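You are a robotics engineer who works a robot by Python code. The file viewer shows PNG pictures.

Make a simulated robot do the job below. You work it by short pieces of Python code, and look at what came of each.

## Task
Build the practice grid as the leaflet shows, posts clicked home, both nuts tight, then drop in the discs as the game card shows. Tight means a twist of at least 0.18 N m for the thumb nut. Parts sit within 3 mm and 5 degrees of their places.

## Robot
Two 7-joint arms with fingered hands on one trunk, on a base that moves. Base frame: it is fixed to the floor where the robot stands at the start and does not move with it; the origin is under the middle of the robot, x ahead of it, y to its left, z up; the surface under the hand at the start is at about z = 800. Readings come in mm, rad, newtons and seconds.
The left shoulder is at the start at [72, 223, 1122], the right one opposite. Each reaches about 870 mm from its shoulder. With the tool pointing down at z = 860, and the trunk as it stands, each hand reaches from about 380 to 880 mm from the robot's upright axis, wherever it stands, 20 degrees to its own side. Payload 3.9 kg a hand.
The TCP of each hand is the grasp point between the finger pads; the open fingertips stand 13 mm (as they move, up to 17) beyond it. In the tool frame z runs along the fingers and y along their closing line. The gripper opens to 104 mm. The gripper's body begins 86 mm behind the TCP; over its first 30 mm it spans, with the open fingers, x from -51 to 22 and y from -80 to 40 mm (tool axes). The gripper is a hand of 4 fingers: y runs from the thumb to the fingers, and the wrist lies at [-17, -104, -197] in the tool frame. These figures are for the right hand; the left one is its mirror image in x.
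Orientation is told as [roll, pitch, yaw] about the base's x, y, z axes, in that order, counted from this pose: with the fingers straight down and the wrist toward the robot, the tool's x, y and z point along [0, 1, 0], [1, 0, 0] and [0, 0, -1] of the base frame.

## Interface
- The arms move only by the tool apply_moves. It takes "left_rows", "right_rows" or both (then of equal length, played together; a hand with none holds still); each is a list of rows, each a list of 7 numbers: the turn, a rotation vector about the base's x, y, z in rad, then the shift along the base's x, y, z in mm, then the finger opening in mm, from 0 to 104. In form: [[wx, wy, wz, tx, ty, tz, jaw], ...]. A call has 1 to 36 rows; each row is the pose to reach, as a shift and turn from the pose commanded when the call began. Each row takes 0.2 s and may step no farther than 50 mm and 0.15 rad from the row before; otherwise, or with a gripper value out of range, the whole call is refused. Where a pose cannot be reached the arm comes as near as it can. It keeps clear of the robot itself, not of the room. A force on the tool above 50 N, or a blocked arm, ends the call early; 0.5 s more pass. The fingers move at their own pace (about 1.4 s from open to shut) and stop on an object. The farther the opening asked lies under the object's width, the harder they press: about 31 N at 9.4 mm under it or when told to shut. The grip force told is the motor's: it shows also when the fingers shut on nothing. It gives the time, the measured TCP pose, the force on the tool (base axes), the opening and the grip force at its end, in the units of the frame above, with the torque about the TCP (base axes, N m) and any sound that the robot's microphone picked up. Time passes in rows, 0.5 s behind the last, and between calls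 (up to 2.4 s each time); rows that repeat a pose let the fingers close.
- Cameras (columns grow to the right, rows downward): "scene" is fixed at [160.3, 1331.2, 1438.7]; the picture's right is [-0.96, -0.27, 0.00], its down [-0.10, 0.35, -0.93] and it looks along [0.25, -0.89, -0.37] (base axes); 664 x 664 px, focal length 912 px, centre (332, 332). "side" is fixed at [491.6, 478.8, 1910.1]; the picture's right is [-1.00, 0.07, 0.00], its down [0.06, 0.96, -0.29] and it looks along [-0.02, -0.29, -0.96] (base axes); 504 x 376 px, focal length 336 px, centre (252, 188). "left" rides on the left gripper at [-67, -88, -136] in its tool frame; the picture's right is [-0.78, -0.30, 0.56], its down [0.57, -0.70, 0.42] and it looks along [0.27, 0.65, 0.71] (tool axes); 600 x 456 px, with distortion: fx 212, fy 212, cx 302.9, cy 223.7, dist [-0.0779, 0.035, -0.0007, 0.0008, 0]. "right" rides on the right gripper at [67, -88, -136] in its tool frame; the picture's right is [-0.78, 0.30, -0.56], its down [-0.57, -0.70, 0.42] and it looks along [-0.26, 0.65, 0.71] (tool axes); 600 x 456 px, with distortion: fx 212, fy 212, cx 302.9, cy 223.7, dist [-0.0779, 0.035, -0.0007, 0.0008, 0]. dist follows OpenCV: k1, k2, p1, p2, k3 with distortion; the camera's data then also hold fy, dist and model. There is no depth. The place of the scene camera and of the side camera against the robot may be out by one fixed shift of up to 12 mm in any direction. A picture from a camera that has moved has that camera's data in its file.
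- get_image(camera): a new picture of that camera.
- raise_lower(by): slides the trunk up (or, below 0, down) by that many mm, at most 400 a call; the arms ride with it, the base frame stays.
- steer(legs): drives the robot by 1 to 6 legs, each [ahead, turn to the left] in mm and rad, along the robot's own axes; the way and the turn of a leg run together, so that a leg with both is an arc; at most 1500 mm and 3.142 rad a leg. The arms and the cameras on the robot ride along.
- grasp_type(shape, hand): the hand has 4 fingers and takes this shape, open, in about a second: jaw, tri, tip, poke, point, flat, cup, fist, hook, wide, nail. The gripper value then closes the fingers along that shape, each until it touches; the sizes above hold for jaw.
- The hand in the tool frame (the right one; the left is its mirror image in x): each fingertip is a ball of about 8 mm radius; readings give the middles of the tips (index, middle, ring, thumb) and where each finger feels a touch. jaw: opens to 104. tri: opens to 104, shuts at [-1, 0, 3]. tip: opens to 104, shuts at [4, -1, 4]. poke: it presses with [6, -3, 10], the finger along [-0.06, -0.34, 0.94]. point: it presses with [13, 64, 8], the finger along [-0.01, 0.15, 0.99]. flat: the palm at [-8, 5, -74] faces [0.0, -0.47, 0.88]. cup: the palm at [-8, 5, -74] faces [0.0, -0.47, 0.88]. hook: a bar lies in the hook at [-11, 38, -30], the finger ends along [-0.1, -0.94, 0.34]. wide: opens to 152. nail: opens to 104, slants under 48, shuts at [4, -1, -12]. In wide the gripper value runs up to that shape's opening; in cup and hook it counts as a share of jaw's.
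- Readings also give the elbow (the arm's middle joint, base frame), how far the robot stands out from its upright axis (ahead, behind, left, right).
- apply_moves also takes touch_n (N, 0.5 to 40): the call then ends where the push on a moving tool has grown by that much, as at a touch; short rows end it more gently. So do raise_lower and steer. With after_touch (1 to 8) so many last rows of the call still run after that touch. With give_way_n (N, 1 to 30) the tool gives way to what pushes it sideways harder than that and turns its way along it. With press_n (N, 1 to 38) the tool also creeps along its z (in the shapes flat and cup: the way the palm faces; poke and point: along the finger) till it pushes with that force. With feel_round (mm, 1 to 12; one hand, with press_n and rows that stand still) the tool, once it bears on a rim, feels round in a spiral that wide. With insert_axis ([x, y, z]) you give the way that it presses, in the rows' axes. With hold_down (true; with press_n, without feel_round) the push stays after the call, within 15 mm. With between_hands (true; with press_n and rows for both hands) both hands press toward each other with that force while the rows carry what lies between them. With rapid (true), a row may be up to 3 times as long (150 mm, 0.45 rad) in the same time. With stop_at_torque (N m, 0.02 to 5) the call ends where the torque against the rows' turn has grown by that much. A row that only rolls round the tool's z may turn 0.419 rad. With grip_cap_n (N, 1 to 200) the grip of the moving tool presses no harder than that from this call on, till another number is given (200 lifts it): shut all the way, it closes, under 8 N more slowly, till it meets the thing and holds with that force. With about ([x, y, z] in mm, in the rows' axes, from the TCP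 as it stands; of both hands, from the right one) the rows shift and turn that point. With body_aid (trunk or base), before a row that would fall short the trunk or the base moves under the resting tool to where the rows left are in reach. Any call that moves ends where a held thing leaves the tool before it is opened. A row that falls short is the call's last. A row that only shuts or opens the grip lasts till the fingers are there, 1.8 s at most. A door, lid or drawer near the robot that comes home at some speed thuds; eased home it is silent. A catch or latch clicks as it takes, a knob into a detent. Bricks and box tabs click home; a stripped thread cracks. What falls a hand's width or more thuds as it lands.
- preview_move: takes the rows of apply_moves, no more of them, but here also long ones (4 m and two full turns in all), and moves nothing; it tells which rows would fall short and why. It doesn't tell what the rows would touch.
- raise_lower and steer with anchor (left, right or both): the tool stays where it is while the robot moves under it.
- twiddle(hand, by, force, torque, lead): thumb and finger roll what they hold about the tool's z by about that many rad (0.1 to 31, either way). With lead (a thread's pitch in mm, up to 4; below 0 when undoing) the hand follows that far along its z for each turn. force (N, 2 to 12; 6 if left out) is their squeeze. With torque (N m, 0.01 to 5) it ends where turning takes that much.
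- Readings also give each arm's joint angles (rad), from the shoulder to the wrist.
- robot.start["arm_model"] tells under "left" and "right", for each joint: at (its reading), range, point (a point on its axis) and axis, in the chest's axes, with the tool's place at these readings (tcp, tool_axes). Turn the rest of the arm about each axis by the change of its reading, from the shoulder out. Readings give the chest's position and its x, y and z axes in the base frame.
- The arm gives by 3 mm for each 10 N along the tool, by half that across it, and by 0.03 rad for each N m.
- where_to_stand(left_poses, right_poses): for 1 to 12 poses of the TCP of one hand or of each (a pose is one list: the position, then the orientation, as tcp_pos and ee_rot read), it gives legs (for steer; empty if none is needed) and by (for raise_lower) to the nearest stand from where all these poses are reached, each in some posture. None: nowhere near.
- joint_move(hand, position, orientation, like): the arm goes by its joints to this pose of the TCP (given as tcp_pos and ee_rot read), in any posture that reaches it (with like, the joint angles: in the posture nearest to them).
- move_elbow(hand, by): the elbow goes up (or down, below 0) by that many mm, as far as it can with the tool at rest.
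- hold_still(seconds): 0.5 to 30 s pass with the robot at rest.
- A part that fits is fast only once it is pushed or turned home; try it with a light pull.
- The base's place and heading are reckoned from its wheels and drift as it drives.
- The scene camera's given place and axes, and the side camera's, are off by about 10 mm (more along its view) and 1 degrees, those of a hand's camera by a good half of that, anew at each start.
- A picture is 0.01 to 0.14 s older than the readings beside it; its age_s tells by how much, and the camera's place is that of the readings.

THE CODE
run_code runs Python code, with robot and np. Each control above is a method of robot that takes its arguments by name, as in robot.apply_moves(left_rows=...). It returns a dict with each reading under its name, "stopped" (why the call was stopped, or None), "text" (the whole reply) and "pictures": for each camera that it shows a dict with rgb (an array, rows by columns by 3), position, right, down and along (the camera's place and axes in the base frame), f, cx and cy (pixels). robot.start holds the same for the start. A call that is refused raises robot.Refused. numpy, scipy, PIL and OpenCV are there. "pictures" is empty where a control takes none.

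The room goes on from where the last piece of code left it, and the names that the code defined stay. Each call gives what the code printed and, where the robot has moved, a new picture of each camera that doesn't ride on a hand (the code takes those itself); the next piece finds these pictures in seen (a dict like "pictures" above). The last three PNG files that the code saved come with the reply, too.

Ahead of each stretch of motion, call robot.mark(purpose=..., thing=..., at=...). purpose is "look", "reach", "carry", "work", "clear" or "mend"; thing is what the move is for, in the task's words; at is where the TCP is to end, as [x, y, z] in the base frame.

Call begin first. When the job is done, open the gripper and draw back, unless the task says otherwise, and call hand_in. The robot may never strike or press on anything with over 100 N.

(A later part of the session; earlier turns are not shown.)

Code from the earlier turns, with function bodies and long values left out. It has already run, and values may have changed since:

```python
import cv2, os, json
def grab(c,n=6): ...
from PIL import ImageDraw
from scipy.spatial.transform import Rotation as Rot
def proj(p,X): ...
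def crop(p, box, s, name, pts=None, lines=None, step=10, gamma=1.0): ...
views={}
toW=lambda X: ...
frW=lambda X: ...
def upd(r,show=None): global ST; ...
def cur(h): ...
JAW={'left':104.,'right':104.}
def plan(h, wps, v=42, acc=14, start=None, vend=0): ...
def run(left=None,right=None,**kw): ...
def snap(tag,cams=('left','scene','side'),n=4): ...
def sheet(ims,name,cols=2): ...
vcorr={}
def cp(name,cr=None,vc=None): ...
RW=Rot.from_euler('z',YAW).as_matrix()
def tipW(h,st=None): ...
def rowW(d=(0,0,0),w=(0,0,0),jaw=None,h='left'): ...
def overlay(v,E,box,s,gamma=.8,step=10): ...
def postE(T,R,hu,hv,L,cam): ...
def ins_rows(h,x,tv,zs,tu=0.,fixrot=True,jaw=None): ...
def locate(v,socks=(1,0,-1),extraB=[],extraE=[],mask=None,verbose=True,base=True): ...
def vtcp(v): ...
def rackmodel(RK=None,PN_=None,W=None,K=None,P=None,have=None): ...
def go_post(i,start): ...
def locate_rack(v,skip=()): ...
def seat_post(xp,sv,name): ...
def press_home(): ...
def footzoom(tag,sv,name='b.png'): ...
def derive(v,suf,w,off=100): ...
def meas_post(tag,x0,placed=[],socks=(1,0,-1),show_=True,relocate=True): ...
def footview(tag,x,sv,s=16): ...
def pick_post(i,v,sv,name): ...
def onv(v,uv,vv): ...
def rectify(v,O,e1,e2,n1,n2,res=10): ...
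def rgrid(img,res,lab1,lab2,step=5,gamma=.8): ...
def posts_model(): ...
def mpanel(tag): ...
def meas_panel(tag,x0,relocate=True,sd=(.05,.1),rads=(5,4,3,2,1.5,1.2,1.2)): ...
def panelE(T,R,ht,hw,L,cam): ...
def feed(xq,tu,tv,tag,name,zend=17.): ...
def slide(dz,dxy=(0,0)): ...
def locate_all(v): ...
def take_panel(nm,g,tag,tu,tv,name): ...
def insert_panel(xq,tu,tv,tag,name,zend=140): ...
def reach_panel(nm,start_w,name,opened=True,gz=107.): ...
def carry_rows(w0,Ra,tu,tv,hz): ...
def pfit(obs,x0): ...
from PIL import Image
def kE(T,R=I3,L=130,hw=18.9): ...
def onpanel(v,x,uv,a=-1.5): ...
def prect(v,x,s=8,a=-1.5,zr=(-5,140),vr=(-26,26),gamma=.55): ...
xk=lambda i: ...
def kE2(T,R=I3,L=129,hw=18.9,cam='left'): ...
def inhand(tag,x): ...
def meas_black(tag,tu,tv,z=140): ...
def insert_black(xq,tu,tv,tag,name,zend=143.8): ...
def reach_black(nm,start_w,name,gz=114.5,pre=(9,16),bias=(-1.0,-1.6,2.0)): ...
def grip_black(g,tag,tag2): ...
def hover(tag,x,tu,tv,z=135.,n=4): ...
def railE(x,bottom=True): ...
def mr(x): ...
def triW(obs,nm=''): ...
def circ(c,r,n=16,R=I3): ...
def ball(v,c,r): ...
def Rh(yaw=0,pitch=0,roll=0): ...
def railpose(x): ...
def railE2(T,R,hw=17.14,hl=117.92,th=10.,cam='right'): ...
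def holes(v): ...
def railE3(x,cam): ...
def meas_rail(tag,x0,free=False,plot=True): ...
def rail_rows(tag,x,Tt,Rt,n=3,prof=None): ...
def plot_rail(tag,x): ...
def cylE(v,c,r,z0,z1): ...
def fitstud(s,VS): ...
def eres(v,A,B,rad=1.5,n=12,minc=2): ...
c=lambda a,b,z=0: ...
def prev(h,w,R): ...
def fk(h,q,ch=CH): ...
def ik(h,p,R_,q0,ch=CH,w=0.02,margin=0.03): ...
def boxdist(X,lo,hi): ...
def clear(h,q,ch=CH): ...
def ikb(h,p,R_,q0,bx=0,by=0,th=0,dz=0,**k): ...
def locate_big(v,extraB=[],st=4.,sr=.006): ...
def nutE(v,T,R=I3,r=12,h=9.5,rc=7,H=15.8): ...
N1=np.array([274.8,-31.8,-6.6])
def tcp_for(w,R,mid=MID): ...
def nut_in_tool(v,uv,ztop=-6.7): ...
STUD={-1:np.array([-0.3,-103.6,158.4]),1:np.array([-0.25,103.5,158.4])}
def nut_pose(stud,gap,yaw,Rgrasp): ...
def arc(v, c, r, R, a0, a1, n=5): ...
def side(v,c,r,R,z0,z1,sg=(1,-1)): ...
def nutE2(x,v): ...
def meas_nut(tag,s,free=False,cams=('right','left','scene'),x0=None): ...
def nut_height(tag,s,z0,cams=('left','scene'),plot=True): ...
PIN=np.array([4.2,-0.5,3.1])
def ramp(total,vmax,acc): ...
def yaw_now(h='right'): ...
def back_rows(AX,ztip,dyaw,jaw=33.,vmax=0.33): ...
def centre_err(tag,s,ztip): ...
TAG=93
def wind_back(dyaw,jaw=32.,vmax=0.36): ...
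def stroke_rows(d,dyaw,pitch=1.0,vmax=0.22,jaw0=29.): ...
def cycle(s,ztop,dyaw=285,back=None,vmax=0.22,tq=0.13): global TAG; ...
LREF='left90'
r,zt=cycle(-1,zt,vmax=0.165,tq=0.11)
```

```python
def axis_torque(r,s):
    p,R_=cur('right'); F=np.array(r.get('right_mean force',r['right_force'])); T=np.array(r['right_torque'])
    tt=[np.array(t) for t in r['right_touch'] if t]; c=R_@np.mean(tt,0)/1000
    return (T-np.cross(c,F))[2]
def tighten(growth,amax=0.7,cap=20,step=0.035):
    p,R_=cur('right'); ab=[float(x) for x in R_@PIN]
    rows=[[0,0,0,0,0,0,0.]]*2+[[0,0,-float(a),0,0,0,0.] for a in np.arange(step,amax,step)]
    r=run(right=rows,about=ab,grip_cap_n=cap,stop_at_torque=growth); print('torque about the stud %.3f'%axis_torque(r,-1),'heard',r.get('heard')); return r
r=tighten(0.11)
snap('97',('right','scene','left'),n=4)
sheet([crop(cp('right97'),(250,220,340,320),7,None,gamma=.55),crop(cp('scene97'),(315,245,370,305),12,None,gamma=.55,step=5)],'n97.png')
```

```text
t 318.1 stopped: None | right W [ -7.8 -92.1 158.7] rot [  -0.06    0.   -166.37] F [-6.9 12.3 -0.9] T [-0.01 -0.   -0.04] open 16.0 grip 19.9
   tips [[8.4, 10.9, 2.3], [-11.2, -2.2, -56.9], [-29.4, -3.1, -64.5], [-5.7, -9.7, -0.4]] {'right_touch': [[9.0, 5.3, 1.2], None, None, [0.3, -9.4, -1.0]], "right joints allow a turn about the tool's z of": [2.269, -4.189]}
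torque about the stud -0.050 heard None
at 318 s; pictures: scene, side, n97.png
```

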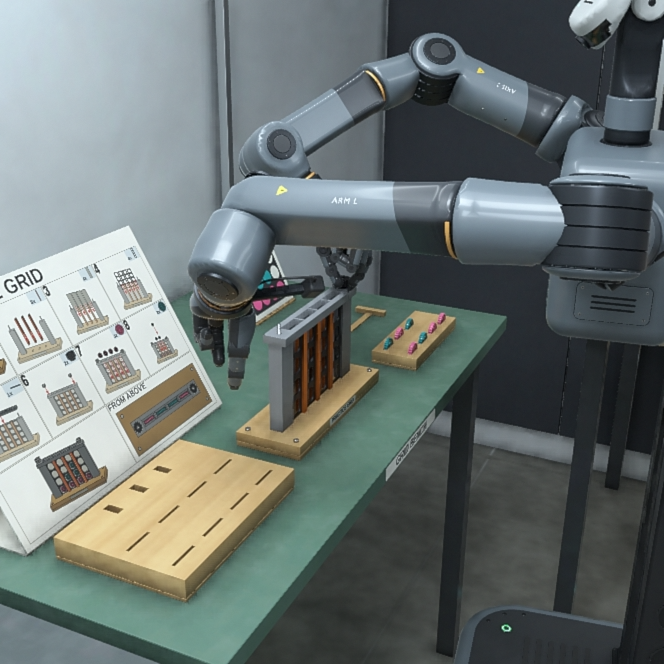

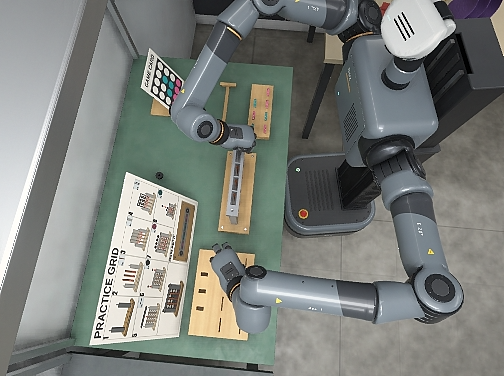

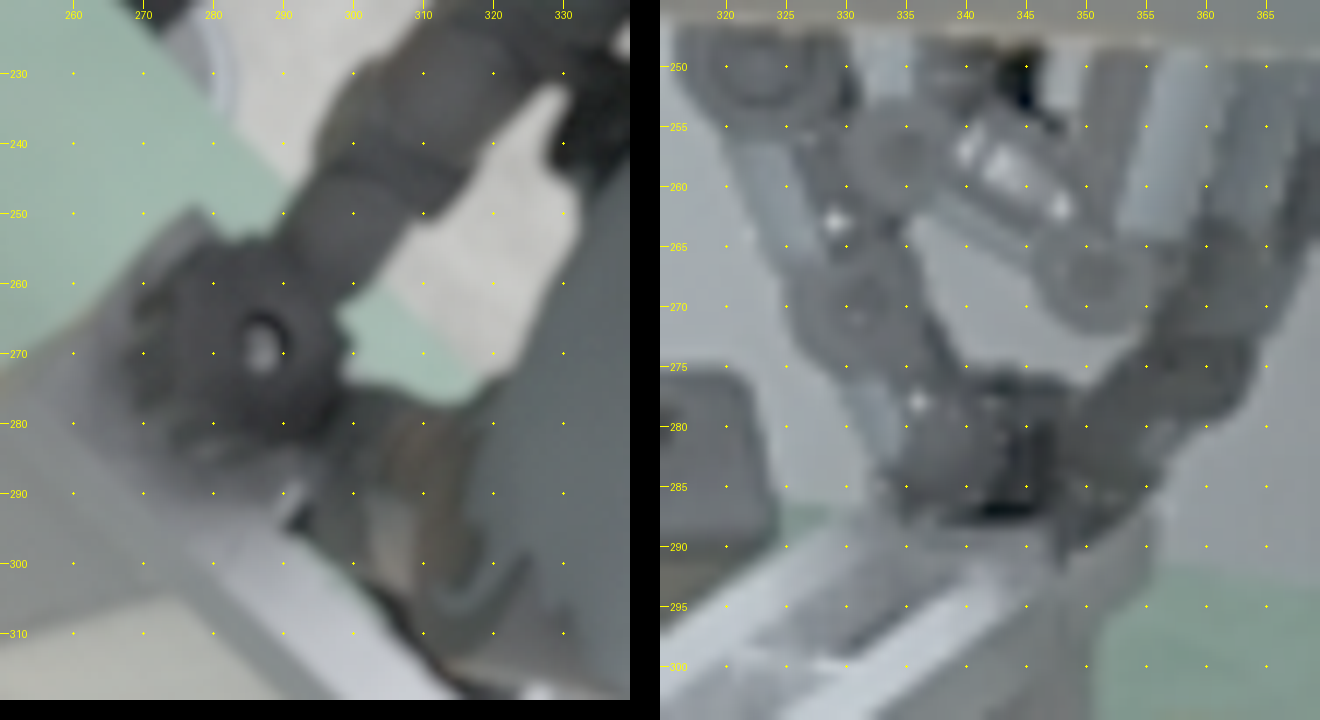

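```python
robot.mark(purpose='mend',thing='first thumb nut',at=frW((0,-103.6,160)).tolist())
r=run(right=[[0,0,0,0,0,0,27.],[0,0,0,0,0,0,38.]])
p,R_=cur('right'); y=yaw_now(); print(y,toW(p))
D=frW((1.0,-102.5,178))-p
A=ramp(np.radians(28-y),0.36,0.09)
rows=[[0,0,0,*map(float,D*[.3,.3,.45]),40.],[0,0,0,*map(float,D),44.]]+[[0,0,float(a),*map(float,D),44.] for a in A]
r=run(right=rows)
r=upd(robot.grasp_type(shape='tri',hand='right'),'right'); JAW['right']=float(min(104,r['right_opening']))
snap('98',('right','scene','left'),n=4); vcorr['left98']=vcorr[LREF]; x=nut_height('98',-1,159.6)
PIN=np.array([-0.8,1.3,3.1]); d=centre_err('98',-1,156.4)
```

```text
t 320.5 stopped: None | right W [ -7.8 -94.6 158.8] rot [   0.06    0.11 -166.49] F [-0.3 -0.4  1.2] T [ 0.01  0.01 -0.02] open 39.1 grip 0.0
   tips [[8.8, 25.8, 5.4], [-10.8, -3.4, -46.0], [-31.1, -7.5, -54.5], [-0.7, -28.0, 3.0]] {'left_mean force': [-0.13, -0.16, 0.06], 'right_mean force': [-5.61, 2.57, 0.76], "right joints allow a turn about the tool's z of": [2.443, -4.189]}
-166.48944588427068 [ -7.79 -94.63 158.8 ]
t 324.0 stopped: None | right W [   5.7 -106.6  179. ] rot [-0.11 -0.06 28.32] F [-0.1  0.9 -0.2] T [-0.02  0.02 -0.01] open 42.2 grip 0.0
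   tips [[9.3, 29.0, 5.8], [-10.8, -3.4, -46.0], [-31.1, -7.5, -54.5], [-0.1, -31.0, 2.6]] {"right joints allow a turn about the tool's z of": [5.76, -0.698]}
t 324.9 stopped: None | right W [   5.9 -106.5  178.8] rot [-0.11  0.06 28.2 ] F [-0.4 -0.1 -0.9] T [ 0.04  0.02 -0.04] open 94.2 grip 0.0
   tips [[11.0, 58.1, 3.5], [-10.9, 54.9, 3.5], [-31.1, -7.5, -54.5], [-0.3, -59.7, 0.9]] {}
left98 n 10 mad 0.32 {2: -0.5, 3: -0.4, 4: -0.5}
scene98 n 10 mad 0.36 {7: 0.6, 8: 0.6}
98 nut top [   0.01 -103.61  159.44] gap to rail -0.017677152552977304
right98 score 311 of 466, mad 0.17 corr [ 0.08  4.26 -2.8   1.95  0.66  0.65] tcp [   5.06 -107.67  178.95] minus reading [-0.89 -1.12  0.15]
centre error [ -6.57   4.15 -19.45]
at 326 s; pictures: scene, side, h98.png
```

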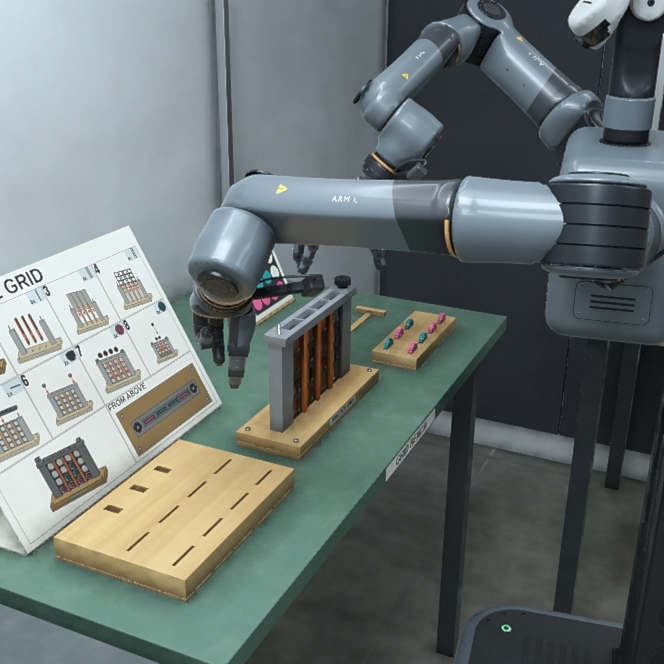

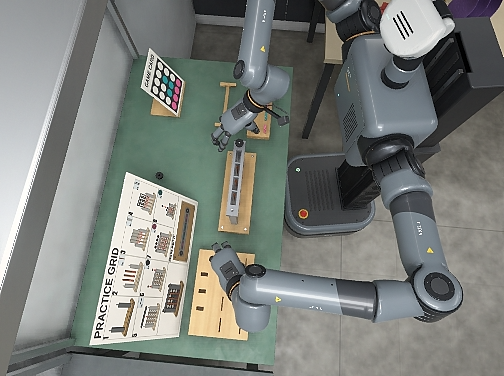

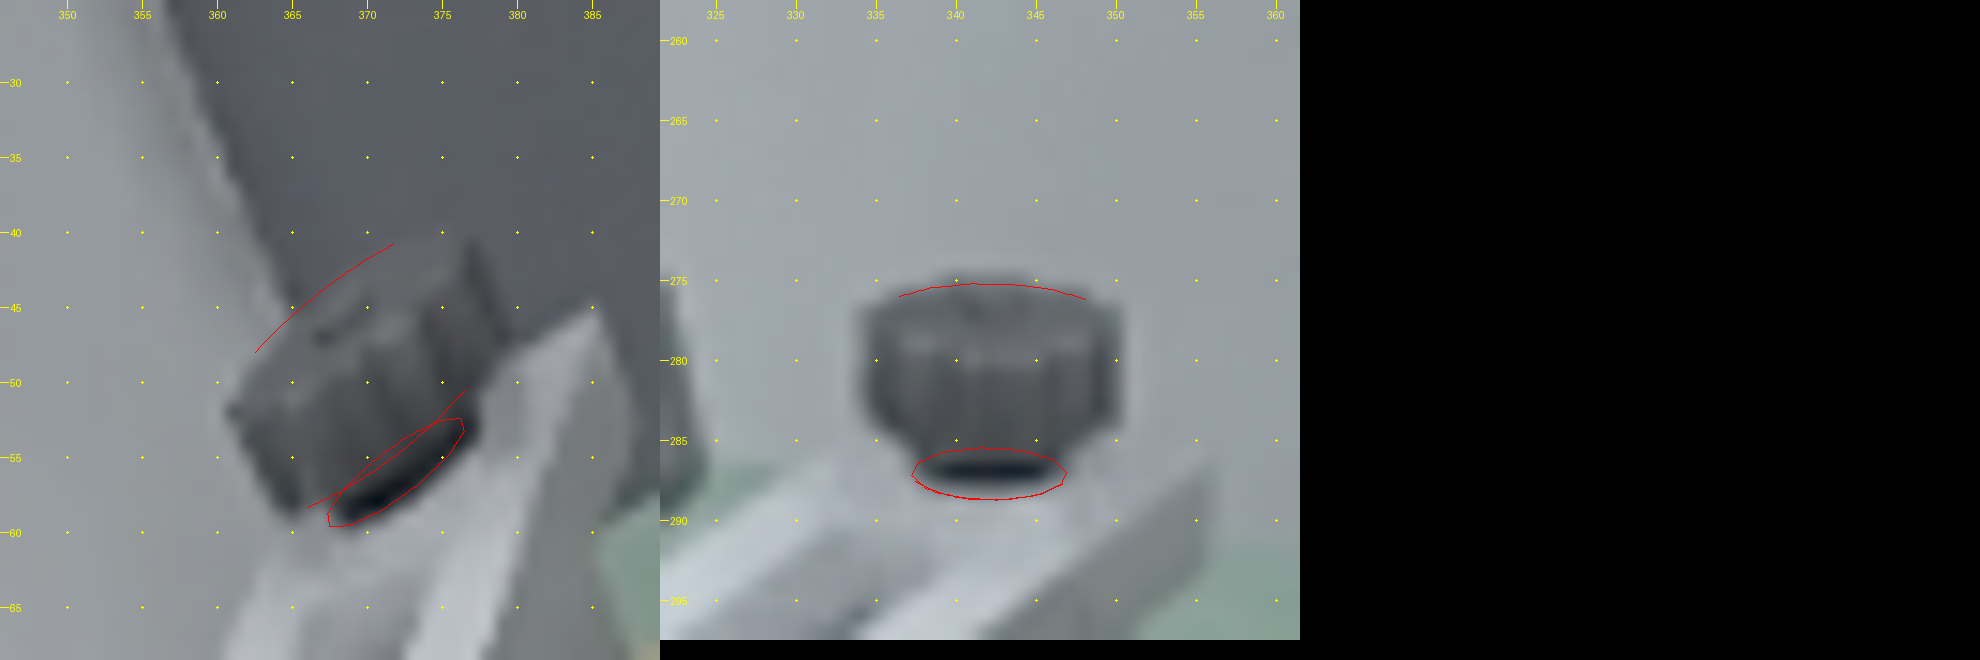

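```python
PIN=np.array([-0.8,1.0,3.1])
p0,R_=cur('right')
br=plan('right',[dict(p=p0+RW@(d*[1,1,0.3]),jaw=50,r=5),dict(p=p0+RW@(d+[0.2,0.1,0.3]),jaw=35)],v=6,acc=3,start=(p0,R_))
r=run(right=br+[br[-1]]*2)
snap('99',('right','scene'),n=4); d=centre_err('99',-1,156.3)
sheet([overlay('right99',circ(np.r_[STUD[-1][:2],159.45],12.3,20),(250,220,340,320),7,gamma=.55),crop(cp('scene99'),(315,245,370,305),12,None,gamma=.55,step=5)],'n99.png')
```

```text
t 329.8 stopped: None | right W [  -1.8 -102.5  160.5] rot [-0.11  0.06 28.2 ] F [-0.1 -0.5  0.6] T [ 0.03 -0.   -0.01] open 34.2 grip 0.1
   tips [[9.3, 25.6, 3.9], [-11.1, 25.4, 4.2], [-31.1, -7.5, -54.5], [0.6, -26.6, 2.5]] {'left_mean force': [0.22, -0.1, 0.03], 'right_mean force': [0.11, 0.15, -0.14], "right joints allow a turn about the tool's z of": [5.76, -0.698]}
right99 score 285 of 494, mad 0.22 corr [-3.16  4.59 -2.66  1.16  0.73  0.57] tcp [  -1.46 -102.92  159.75] minus reading [ 0.37 -0.47 -0.75]
centre error [ 0.21 -0.45 -0.35]
at 330 s; pictures: scene, side, n99.png
```

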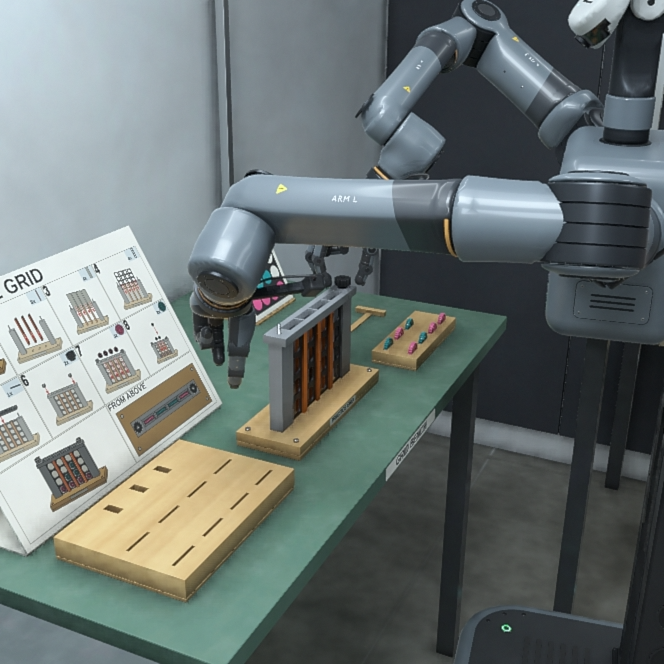

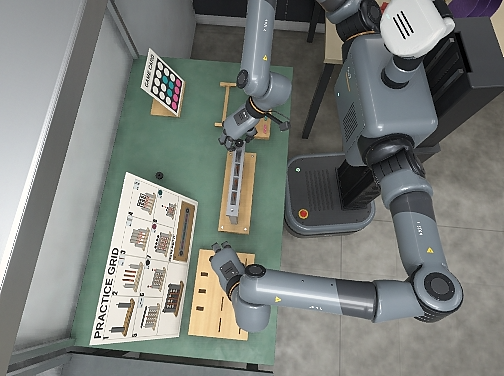

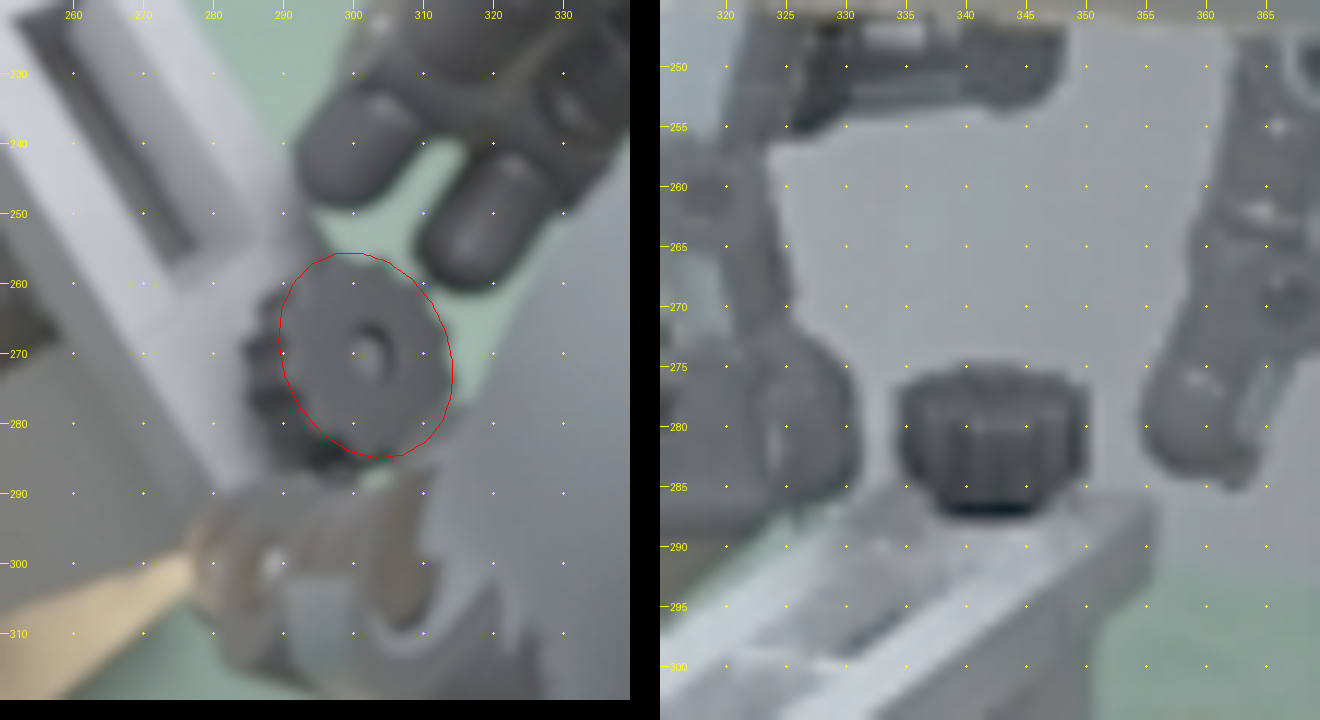

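```python
robot.mark(purpose='work',thing='first thumb nut',at=frW((-1.3,-103.3,159)).tolist())
r=run(right=[rowW((0.2,-0.3,-1.1),jaw=29,h='right'),rowW((0.2,-0.3,-1.1),jaw=0,h='right')],grip_cap_n=18)
def axis_torque(r):
    p,R_=cur('right'); F=np.array(r.get('right_mean force',r['right_force'])); T=np.array(r['right_torque']); c=R_@PIN/1000
    return (T-np.cross(c,F))[2]
def tighten(growth,amax=0.6,step=0.035):
    p,R_=cur('right'); ab=[float(x) for x in R_@PIN]
    rows=[[0,0,-float(a),0,0,0,0.] for a in np.arange(step,amax,step)]
    r=run(right=rows,about=ab,stop_at_torque=growth); print('torque about the stud %.3f'%axis_torque(r),'heard',r.get('heard')); return r
print(axis_torque(r))
if sum(t is not None for t in r.get('right_touch',[]))==3:
    snap('100',('right',),n=4)
    r=tighten(0.22,amax=0.5)
    snap('101',('right','scene'),n=4)
    sheet([crop(cp('right100'),(260,220,340,320),7,None,gamma=.5),crop(cp('right101'),(260,220,340,320),7,None,gamma=.5),crop(cp('scene101'),(315,245,370,305),10,None,gamma=.55,step=5)],'n101.png',cols=3)
```

```text
t 332.2 stopped: None | right W [  -0.4 -102.9  157.8] rot [-0.11  0.06 28.2 ] F [-0.1  0.6  0.1] T [-0.01 -0.    0.05] open 18.4 grip 17.6
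   tips [[8.1, 16.3, 4.5], [-10.7, 14.7, 3.1], [-29.9, -6.2, -63.7], [-0.5, -18.3, 2.5]] {'right_touch': [[5.7, 11.3, 3.4], [-8.0, 11.9, 2.8], None, [-0.2, -12.1, 1.7]], "right joints allow a turn about the tool's z of": [5.76, -0.698]}
0.049277916858263354
t 336.6 stopped: stopped in row 10 (right hand): the torque grew by the amount asked; the commanded pose is now the measured one | right W [  -0.3 -102.5  158.2] rot [-0.    0.34  9.98] F [ 0.4 -0.7 -0.1] T [-0.01 -0.04  0.2 ] open 16.4 grip 18.3
   tips [[7.6, 15.2, 3.5], [-10.7, 16.1, 4.0], [-29.9, -4.8, -64.8], [0.0, -18.4, 3.2]] {'right_touch': [[5.4, 10.8, 3.6], [-9.1, 11.3, 3.5], None, [0.8, -11.6, 3.0]], "right joints allow a turn about the tool's z of": [5.411, -1.047], 'stopped in row 10 (right hand)': 'the torque grew by the amount asked; the commanded pose is now the measured one'}
torque about the stud 0.201 heard None
at 337 s; pictures: scene, side, n101.png
```

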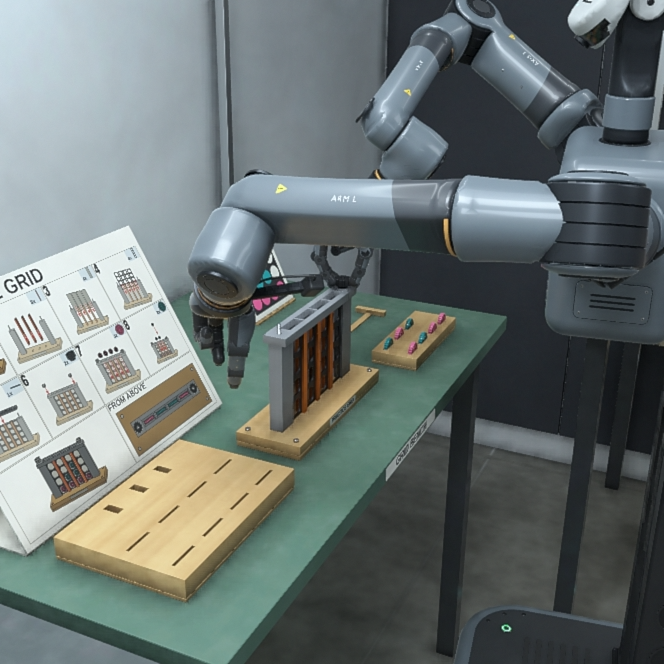

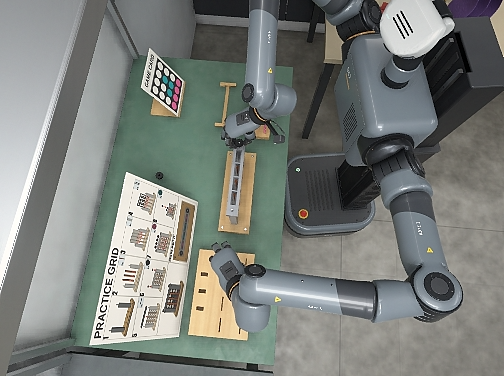

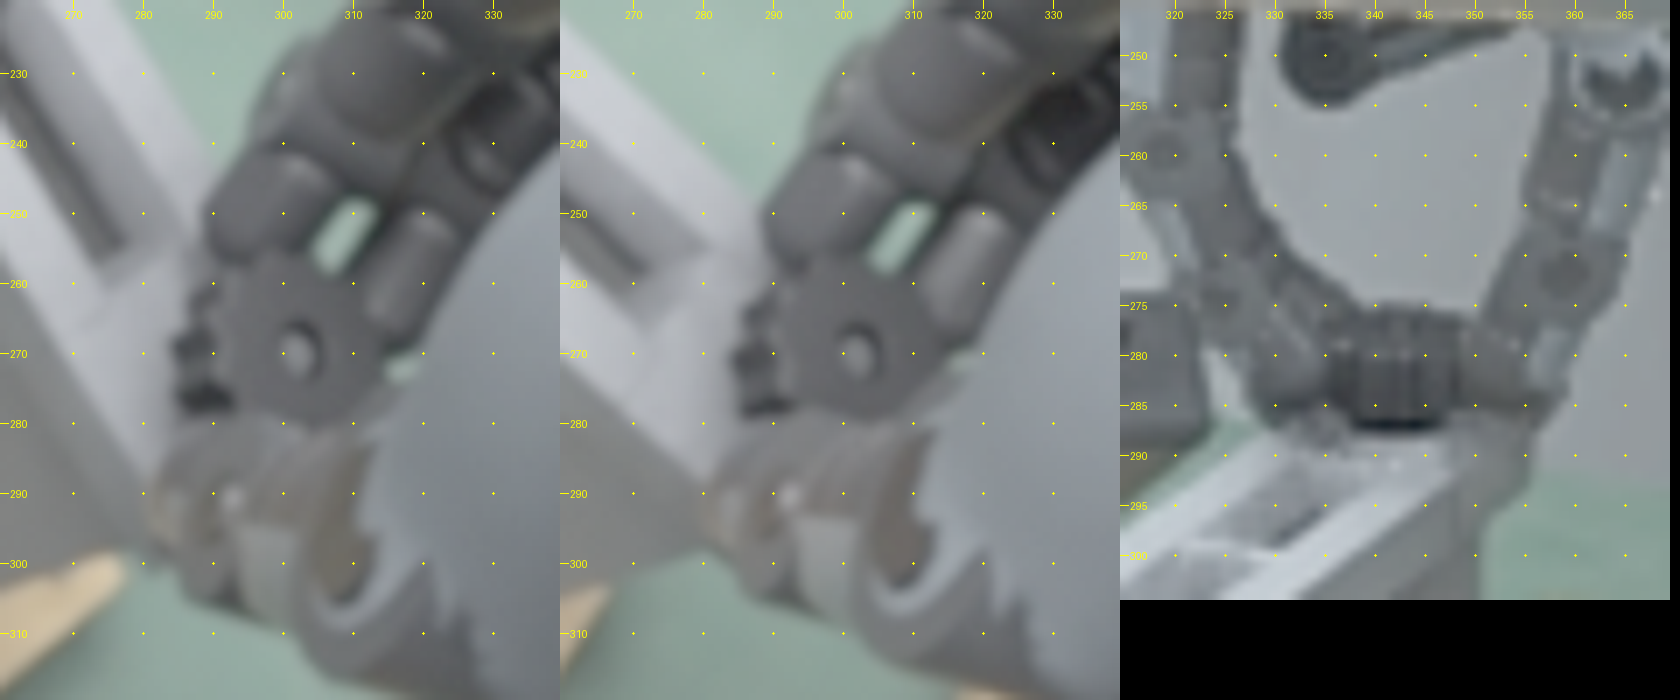

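```python
r=tighten(0.11,amax=0.13,step=0.03)
snap('102',('right',),n=4)
sheet([crop(cp('right101'),(260,220,340,320),7,None,gamma=.5),crop(cp('right102'),(260,220,340,320),7,None,gamma=.5)],'n102.png',cols=2)
```

```text
t 337.7 stopped: None | right W [  -0.7 -100.3  159.4] rot [0.06 0.23 3.34] F [3.6 5.3 0.7] T [ 0.01 -0.05  0.12] open 17.1 grip 18.1
   tips [[7.9, 14.1, 4.0], [-11.1, 16.7, 4.1], [-29.9, -4.8, -64.8], [2.9, -16.8, 1.5]] {'right_touch': [[5.5, 10.4, 4.0], [-9.9, 12.1, 4.0], None, [1.1, -10.7, 1.9]], "right joints allow a turn about the tool's z of": [5.411, -1.222]}
torque about the stud 0.112 heard None
at 338 s; pictures: scene, side, n102.png
```

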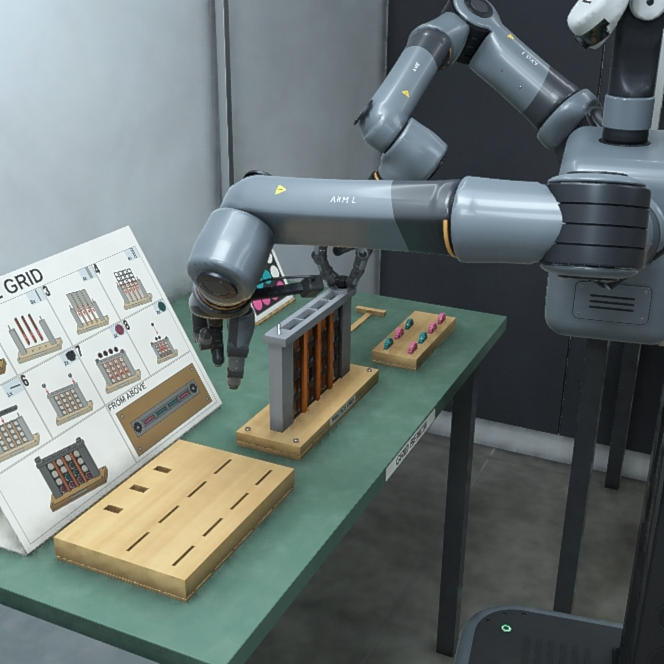

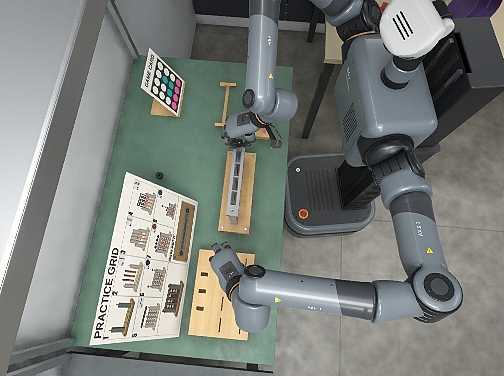

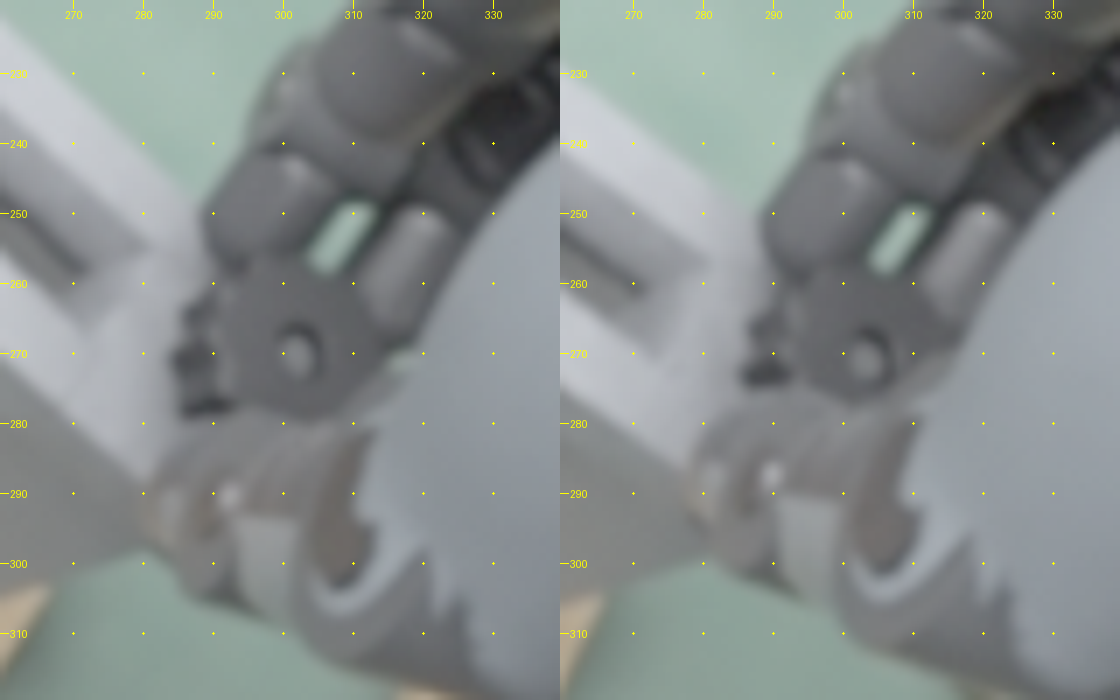

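```python
snap('102',('scene','left'),n=8); views['scene102']['p']['rgb']=grab('scene',10)['rgb']
def unwrap(v,s,zr=(151,157),r=12.3,res=2):
    o=toW(cp(v)['position'])-STUD[s]; b=np.degrees(np.arctan2(o[1],o[0])); t=np.radians(b+np.arange(-60,60.1,1/res))
    Z=np.linspace(zr[1],zr[0],30); T,ZZ=np.meshgrid(t,Z); P=np.c_[STUD[s][0]+r*np.cos(T.ravel()),STUD[s][1]+r*np.sin(T.ravel()),ZZ.ravel()]
    q=proj(cp(v),frW(P)).astype(np.float32); g=cp(v)['rgb'].astype(np.float32).mean(2)
    return cv2.remap(g,q[:,0].reshape(T.shape),q[:,1].reshape(T.shape),cv2.INTER_CUBIC),b
import matplotlib; matplotlib.use('Agg')
```

```text
Traceback (most recent call last):
  File "code163", line 8, in <module>
    import matplotlib; matplotlib.use('Agg')
    ^^^^^^^^^^^^^^^^^
ModuleNotFoundError: No module named 'matplotlib'
at 338 s; pictures: none, as the robot has not moved
```

```python
import cv2
def unwrap(v,s,zr=(151,157),r=12.3,res=8):
    o=toW(cp(v)['position'])-STUD[s]; b=np.degrees(np.arctan2(o[1],o[0])); t=np.radians(b+np.arange(-60,60.1,1/res))
    Z=np.linspace(zr[1],zr[0],70); T,ZZ=np.meshgrid(t,Z); P=np.c_[STUD[s][0]+r*np.cos(T.ravel()),STUD[s][1]+r*np.sin(T.ravel()),ZZ.ravel()]
    q=proj(cp(v),frW(P)).astype(np.float32); g=cp(v)['rgb'].astype(np.float32).mean(2)
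    return cv2.remap(g,q[:,0].reshape(T.shape),q[:,1].reshape(T.shape),cv2.INTER_CUBIC),b
if 'scene102' not in views: snap('102',('scene','left'),n=8)
ims=[]
for v in ['scene98','scene99','scene101','scene102']:
    u,b=unwrap(v,-1); pr=u.mean(0); lo,hi=np.percentile(u,[2,98]); im=Image.fromarray(np.clip((u-lo)/(hi-lo)*255,0,255).astype(np.uint8)).convert('RGB'); ImageDraw.Draw(im).text((2,2),v,fill=(255,255,0)); ims.append(im)
    a=np.arange(-60,60.1,1/8); m=np.abs(a)<36; w=np.hanning(m.sum()); y=pr[m]-np.polyval(np.polyfit(a[m],pr[m],2),a[m])
    print(v,[(n,round(abs((y*w*np.exp(-1j*np.radians(a[m])*n)).sum())/w.sum(),2),round(float(-np.degrees(np.angle((y*w*np.exp(-1j*np.radians(a[m])*n)).sum()))/n),1)) for n in (10,12,14,16)])
sheet(ims,'k102.png',cols=1)
sheet([crop(cp(v),(328,268,356,292),17,None,gamma=.45,step=0) for v in ['scene98','scene99','scene101','scene102']],'k103.png',cols=4)
```

```text
scene98 [(10, np.float64(0.44), -16.7), (12, np.float64(0.62), -12.4), (14, np.float64(0.72), -10.0), (16, np.float64(0.66), -8.5)]
scene99 [(10, np.float64(0.61), -5.9), (12, np.float64(0.91), -6.9), (14, np.float64(1.11), -6.7), (16, np.float64(1.07), -6.3)]
scene101 [(10, np.float64(0.65), -9.2), (12, np.float64(0.16), -0.9), (14, np.float64(0.57), 4.4), (16, np.float64(0.83), 4.5)]
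scene102 [(10, np.float64(2.69), -4.3), (12, np.float64(2.11), -1.5), (14, np.float64(1.82), 0.9), (16, np.float64(1.66), 2.3)]
at 338 s; pictures: k102.png, k103.png
```

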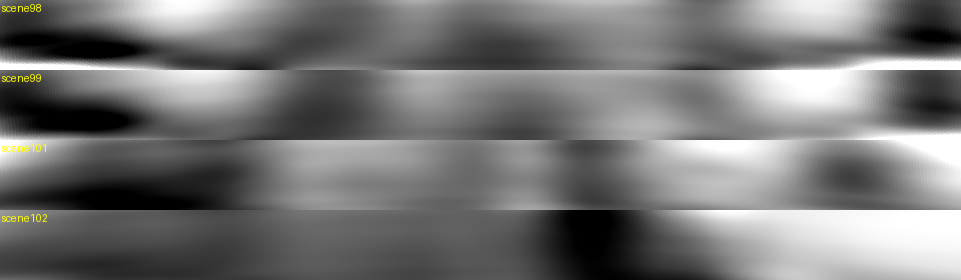

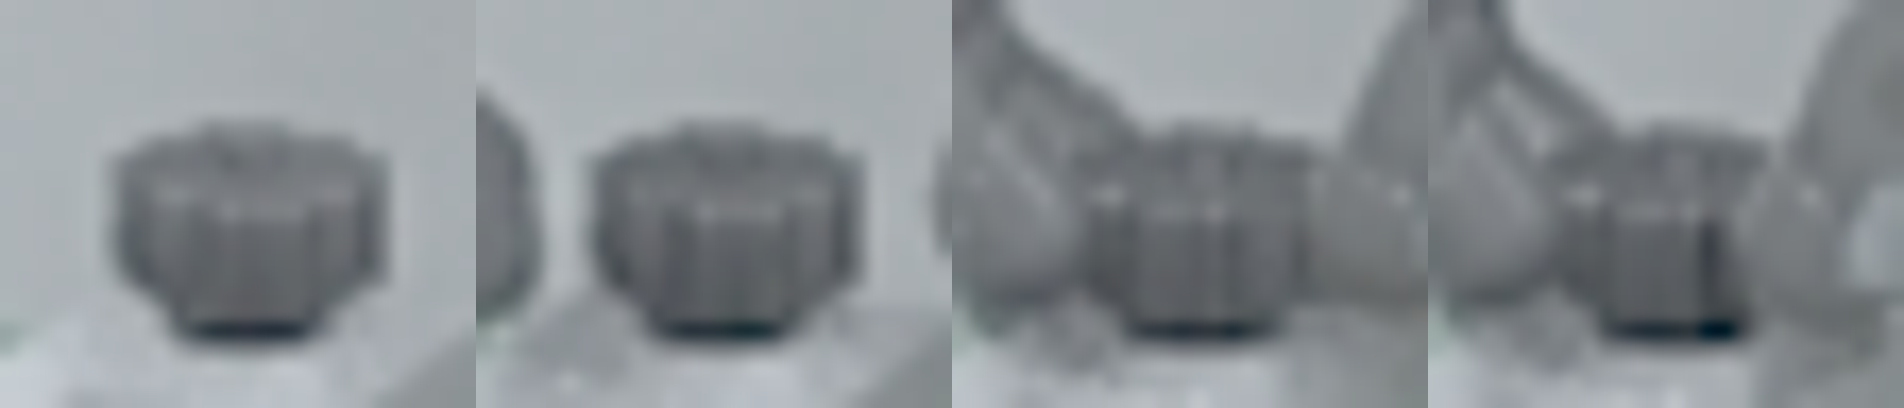

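```python
r=tighten(0.16,amax=0.3,step=0.03)
snap('103',('right','scene'),n=4); views['scene103']['p']['rgb']=grab('scene',10)['rgb']
sheet([crop(cp(v),(328,268,356,292),17,None,gamma=.45,step=0) for v in ['scene101','scene102','scene103']]+[crop(cp('right103'),(265,235,335,305),6,None,gamma=.5)],'k104.png',cols=4)
```

```text
t 340.2 stopped: None | right W [  1.1 -98.6 159.2] rot [  0.23   0.29 -13.97] F [3.6 6.6 0.5] T [-0.   -0.05  0.27] open 17.7 grip 18.0
   tips [[7.8, 13.4, 3.0], [-11.1, 16.7, 4.1], [-29.9, -4.8, -64.8], [-2.4, -18.0, 1.4]] {'right_touch': [[4.0, 10.4, 2.6], [-8.3, 12.5, 4.8], None, [-1.7, -12.0, 1.4]], "right joints allow a turn about the tool's z of": [5.061, -1.396]}
torque about the stud 0.261 heard None
at 340 s; pictures: scene, side, k104.png
```

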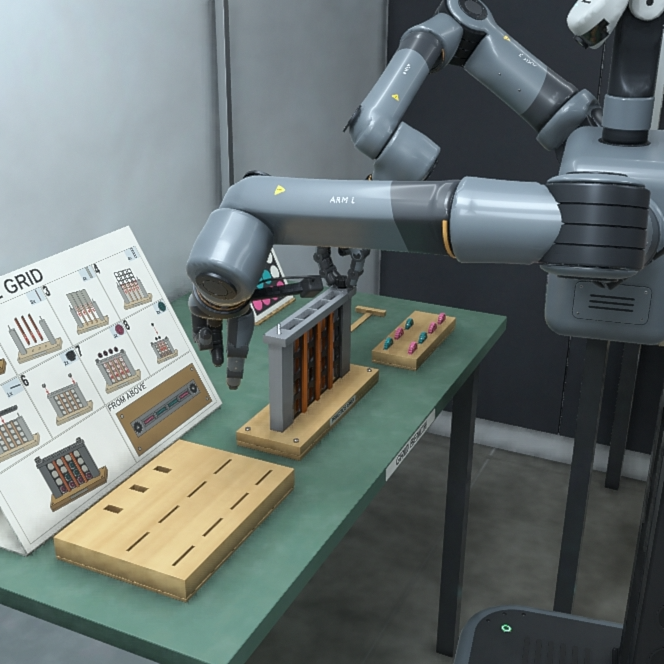

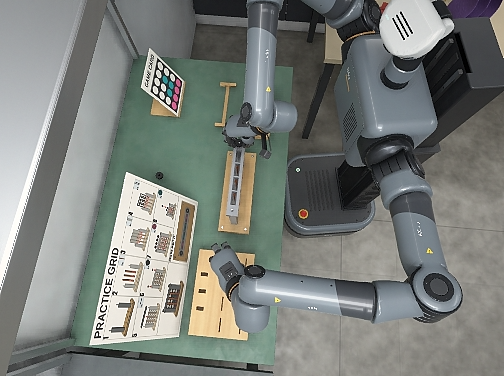

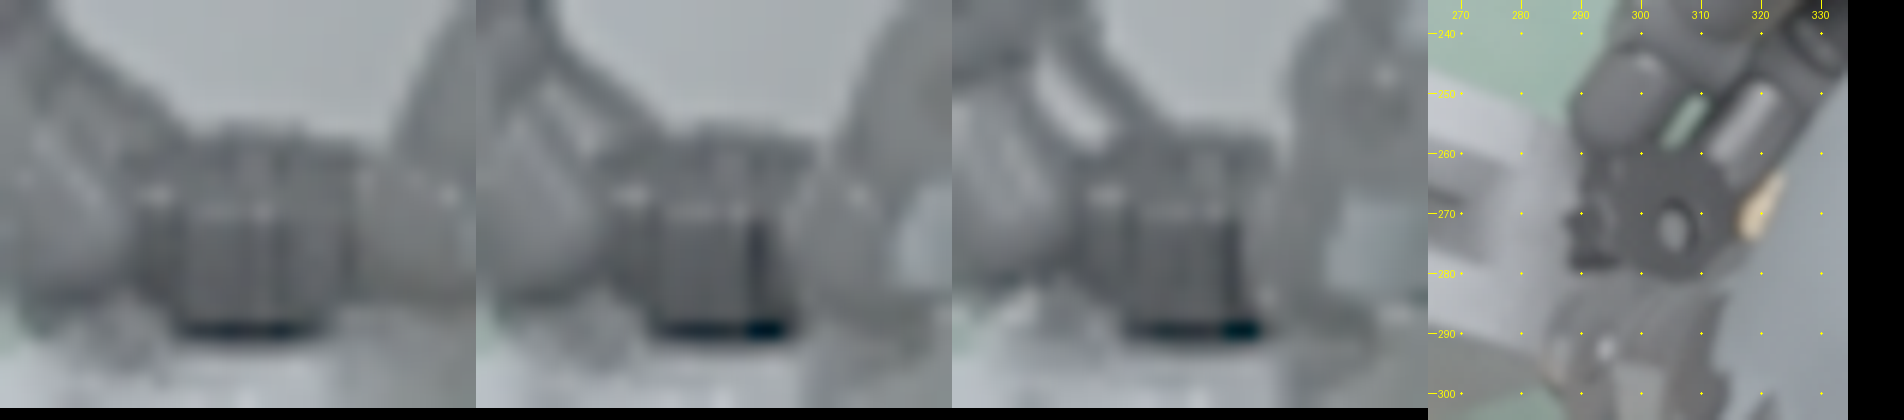

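```python
r=run(right=[[0,0,0,0,0,0,27.],[0,0,0,0,0,0,38.]])
Rn=Rh(15,-1.3,0); h1=tcp_for(N1+[0,0,4],Rn,PIN); w0=toW(cur('right')[0]); print(h1,w0)
br=plan('right',[dict(p=frW(w0+[0,0,42]),r=20,v=22),dict(p=frW((200,-60,185)),R=Rn,r=70),dict(p=frW(h1+[-4,-2,55]),r=35),dict(p=frW(h1+[0,0,14]),r=8,v=20),dict(p=frW(h1),v=7)],v=40,acc=10,start=cur('right'))
pv=robot.preview_move(right_rows=br); print(len(br),pv['text'][:300])
if 'every row is in reach' in pv['text']:
    robot.mark(purpose='reach',thing='second thumb nut',at=frW(h1-[0,0,8]).tolist())
    r=run(right=br+[br[-1]]*2); q=np.array(r['right_joint angles']); print(q,toW(r['right_elbow']),clear('right',q,np.array(r['chest position']))[:2])
    snap('104',('left','right','side','scene')); vcorr['left104']=vcorr[LREF]
    tp=tipW('right'); print(tp)
    sheet([overlay('right104',nutE('right104',N1)+sum([ball('right104',t,8) for t in tp[[0,1,3]]],[]),(240,190,370,330),7,gamma=.55),crop(cp('left104'),(200,0,480,260),3,None,gamma=.7,step=0)],'n104.png')
```

```text
t 343.2 stopped: None | right W [  0.6 -98.2 159.1] rot [  0.29   0.17 -13.28] F [-0.1  0.3  0.2] T [0.02 0.   0.02] open 38.5 grip 0.1
   tips [[8.8, 26.5, 4.3], [-11.1, 26.8, 4.3], [-29.8, -6.8, -54.5], [0.1, -27.0, 2.6]] {'left_mean force': [-0.07, 0.25, 0.16], 'right_mean force': [0.98, 0.26, 0.35], "right joints allow a turn about the tool's z of": [5.061, -1.396]}
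[273.56 -31.3    0.48] [  0.61 -98.2  159.1 ]
17 every row is in reach
right fingertips at the last pose, as now bent (base frame): [[804.0, 77.0, 818.0], [805.0, 57.0, 818.0], [771.0, 35.0, 877.0], [750.0, 64.0, 818.0]]
t 347.1 stopped: None | right W [271.1 -33.4   0.1] rot [-0.34 -1.03 13.99] F [ 0.3  0.5 -0.9] T [-0.04 -0.02  0.02] open 38.9 grip 0.1
   tips [[8.8, 26.5, 4.3], [-11.1, 26.8, 4.3], [-30.3, -6.6, -54.9], [0.1, -27.0, 2.6]] {'left_mean force': [-0.03, 0.1, -0.27], 'right_mean force': [0.5, 0.06, 0.17], "right joints allow a turn about the tool's z of": [0.698, -0.349]}
[ 1.59  0.28 -1.76  0.72 -1.72  0.78 -2.24] [ -20.98 -332.48  315.4 ] (np.float64(143.8187220370946), np.float64(117.66093437904706))
[[294.72 -18.48  -3.78]
 [299.82 -37.72  -3.65]
 [270.94 -64.33  55.05]
 [244.89 -39.85  -2.99]]
at 347 s; pictures: scene, side, n104.png
```

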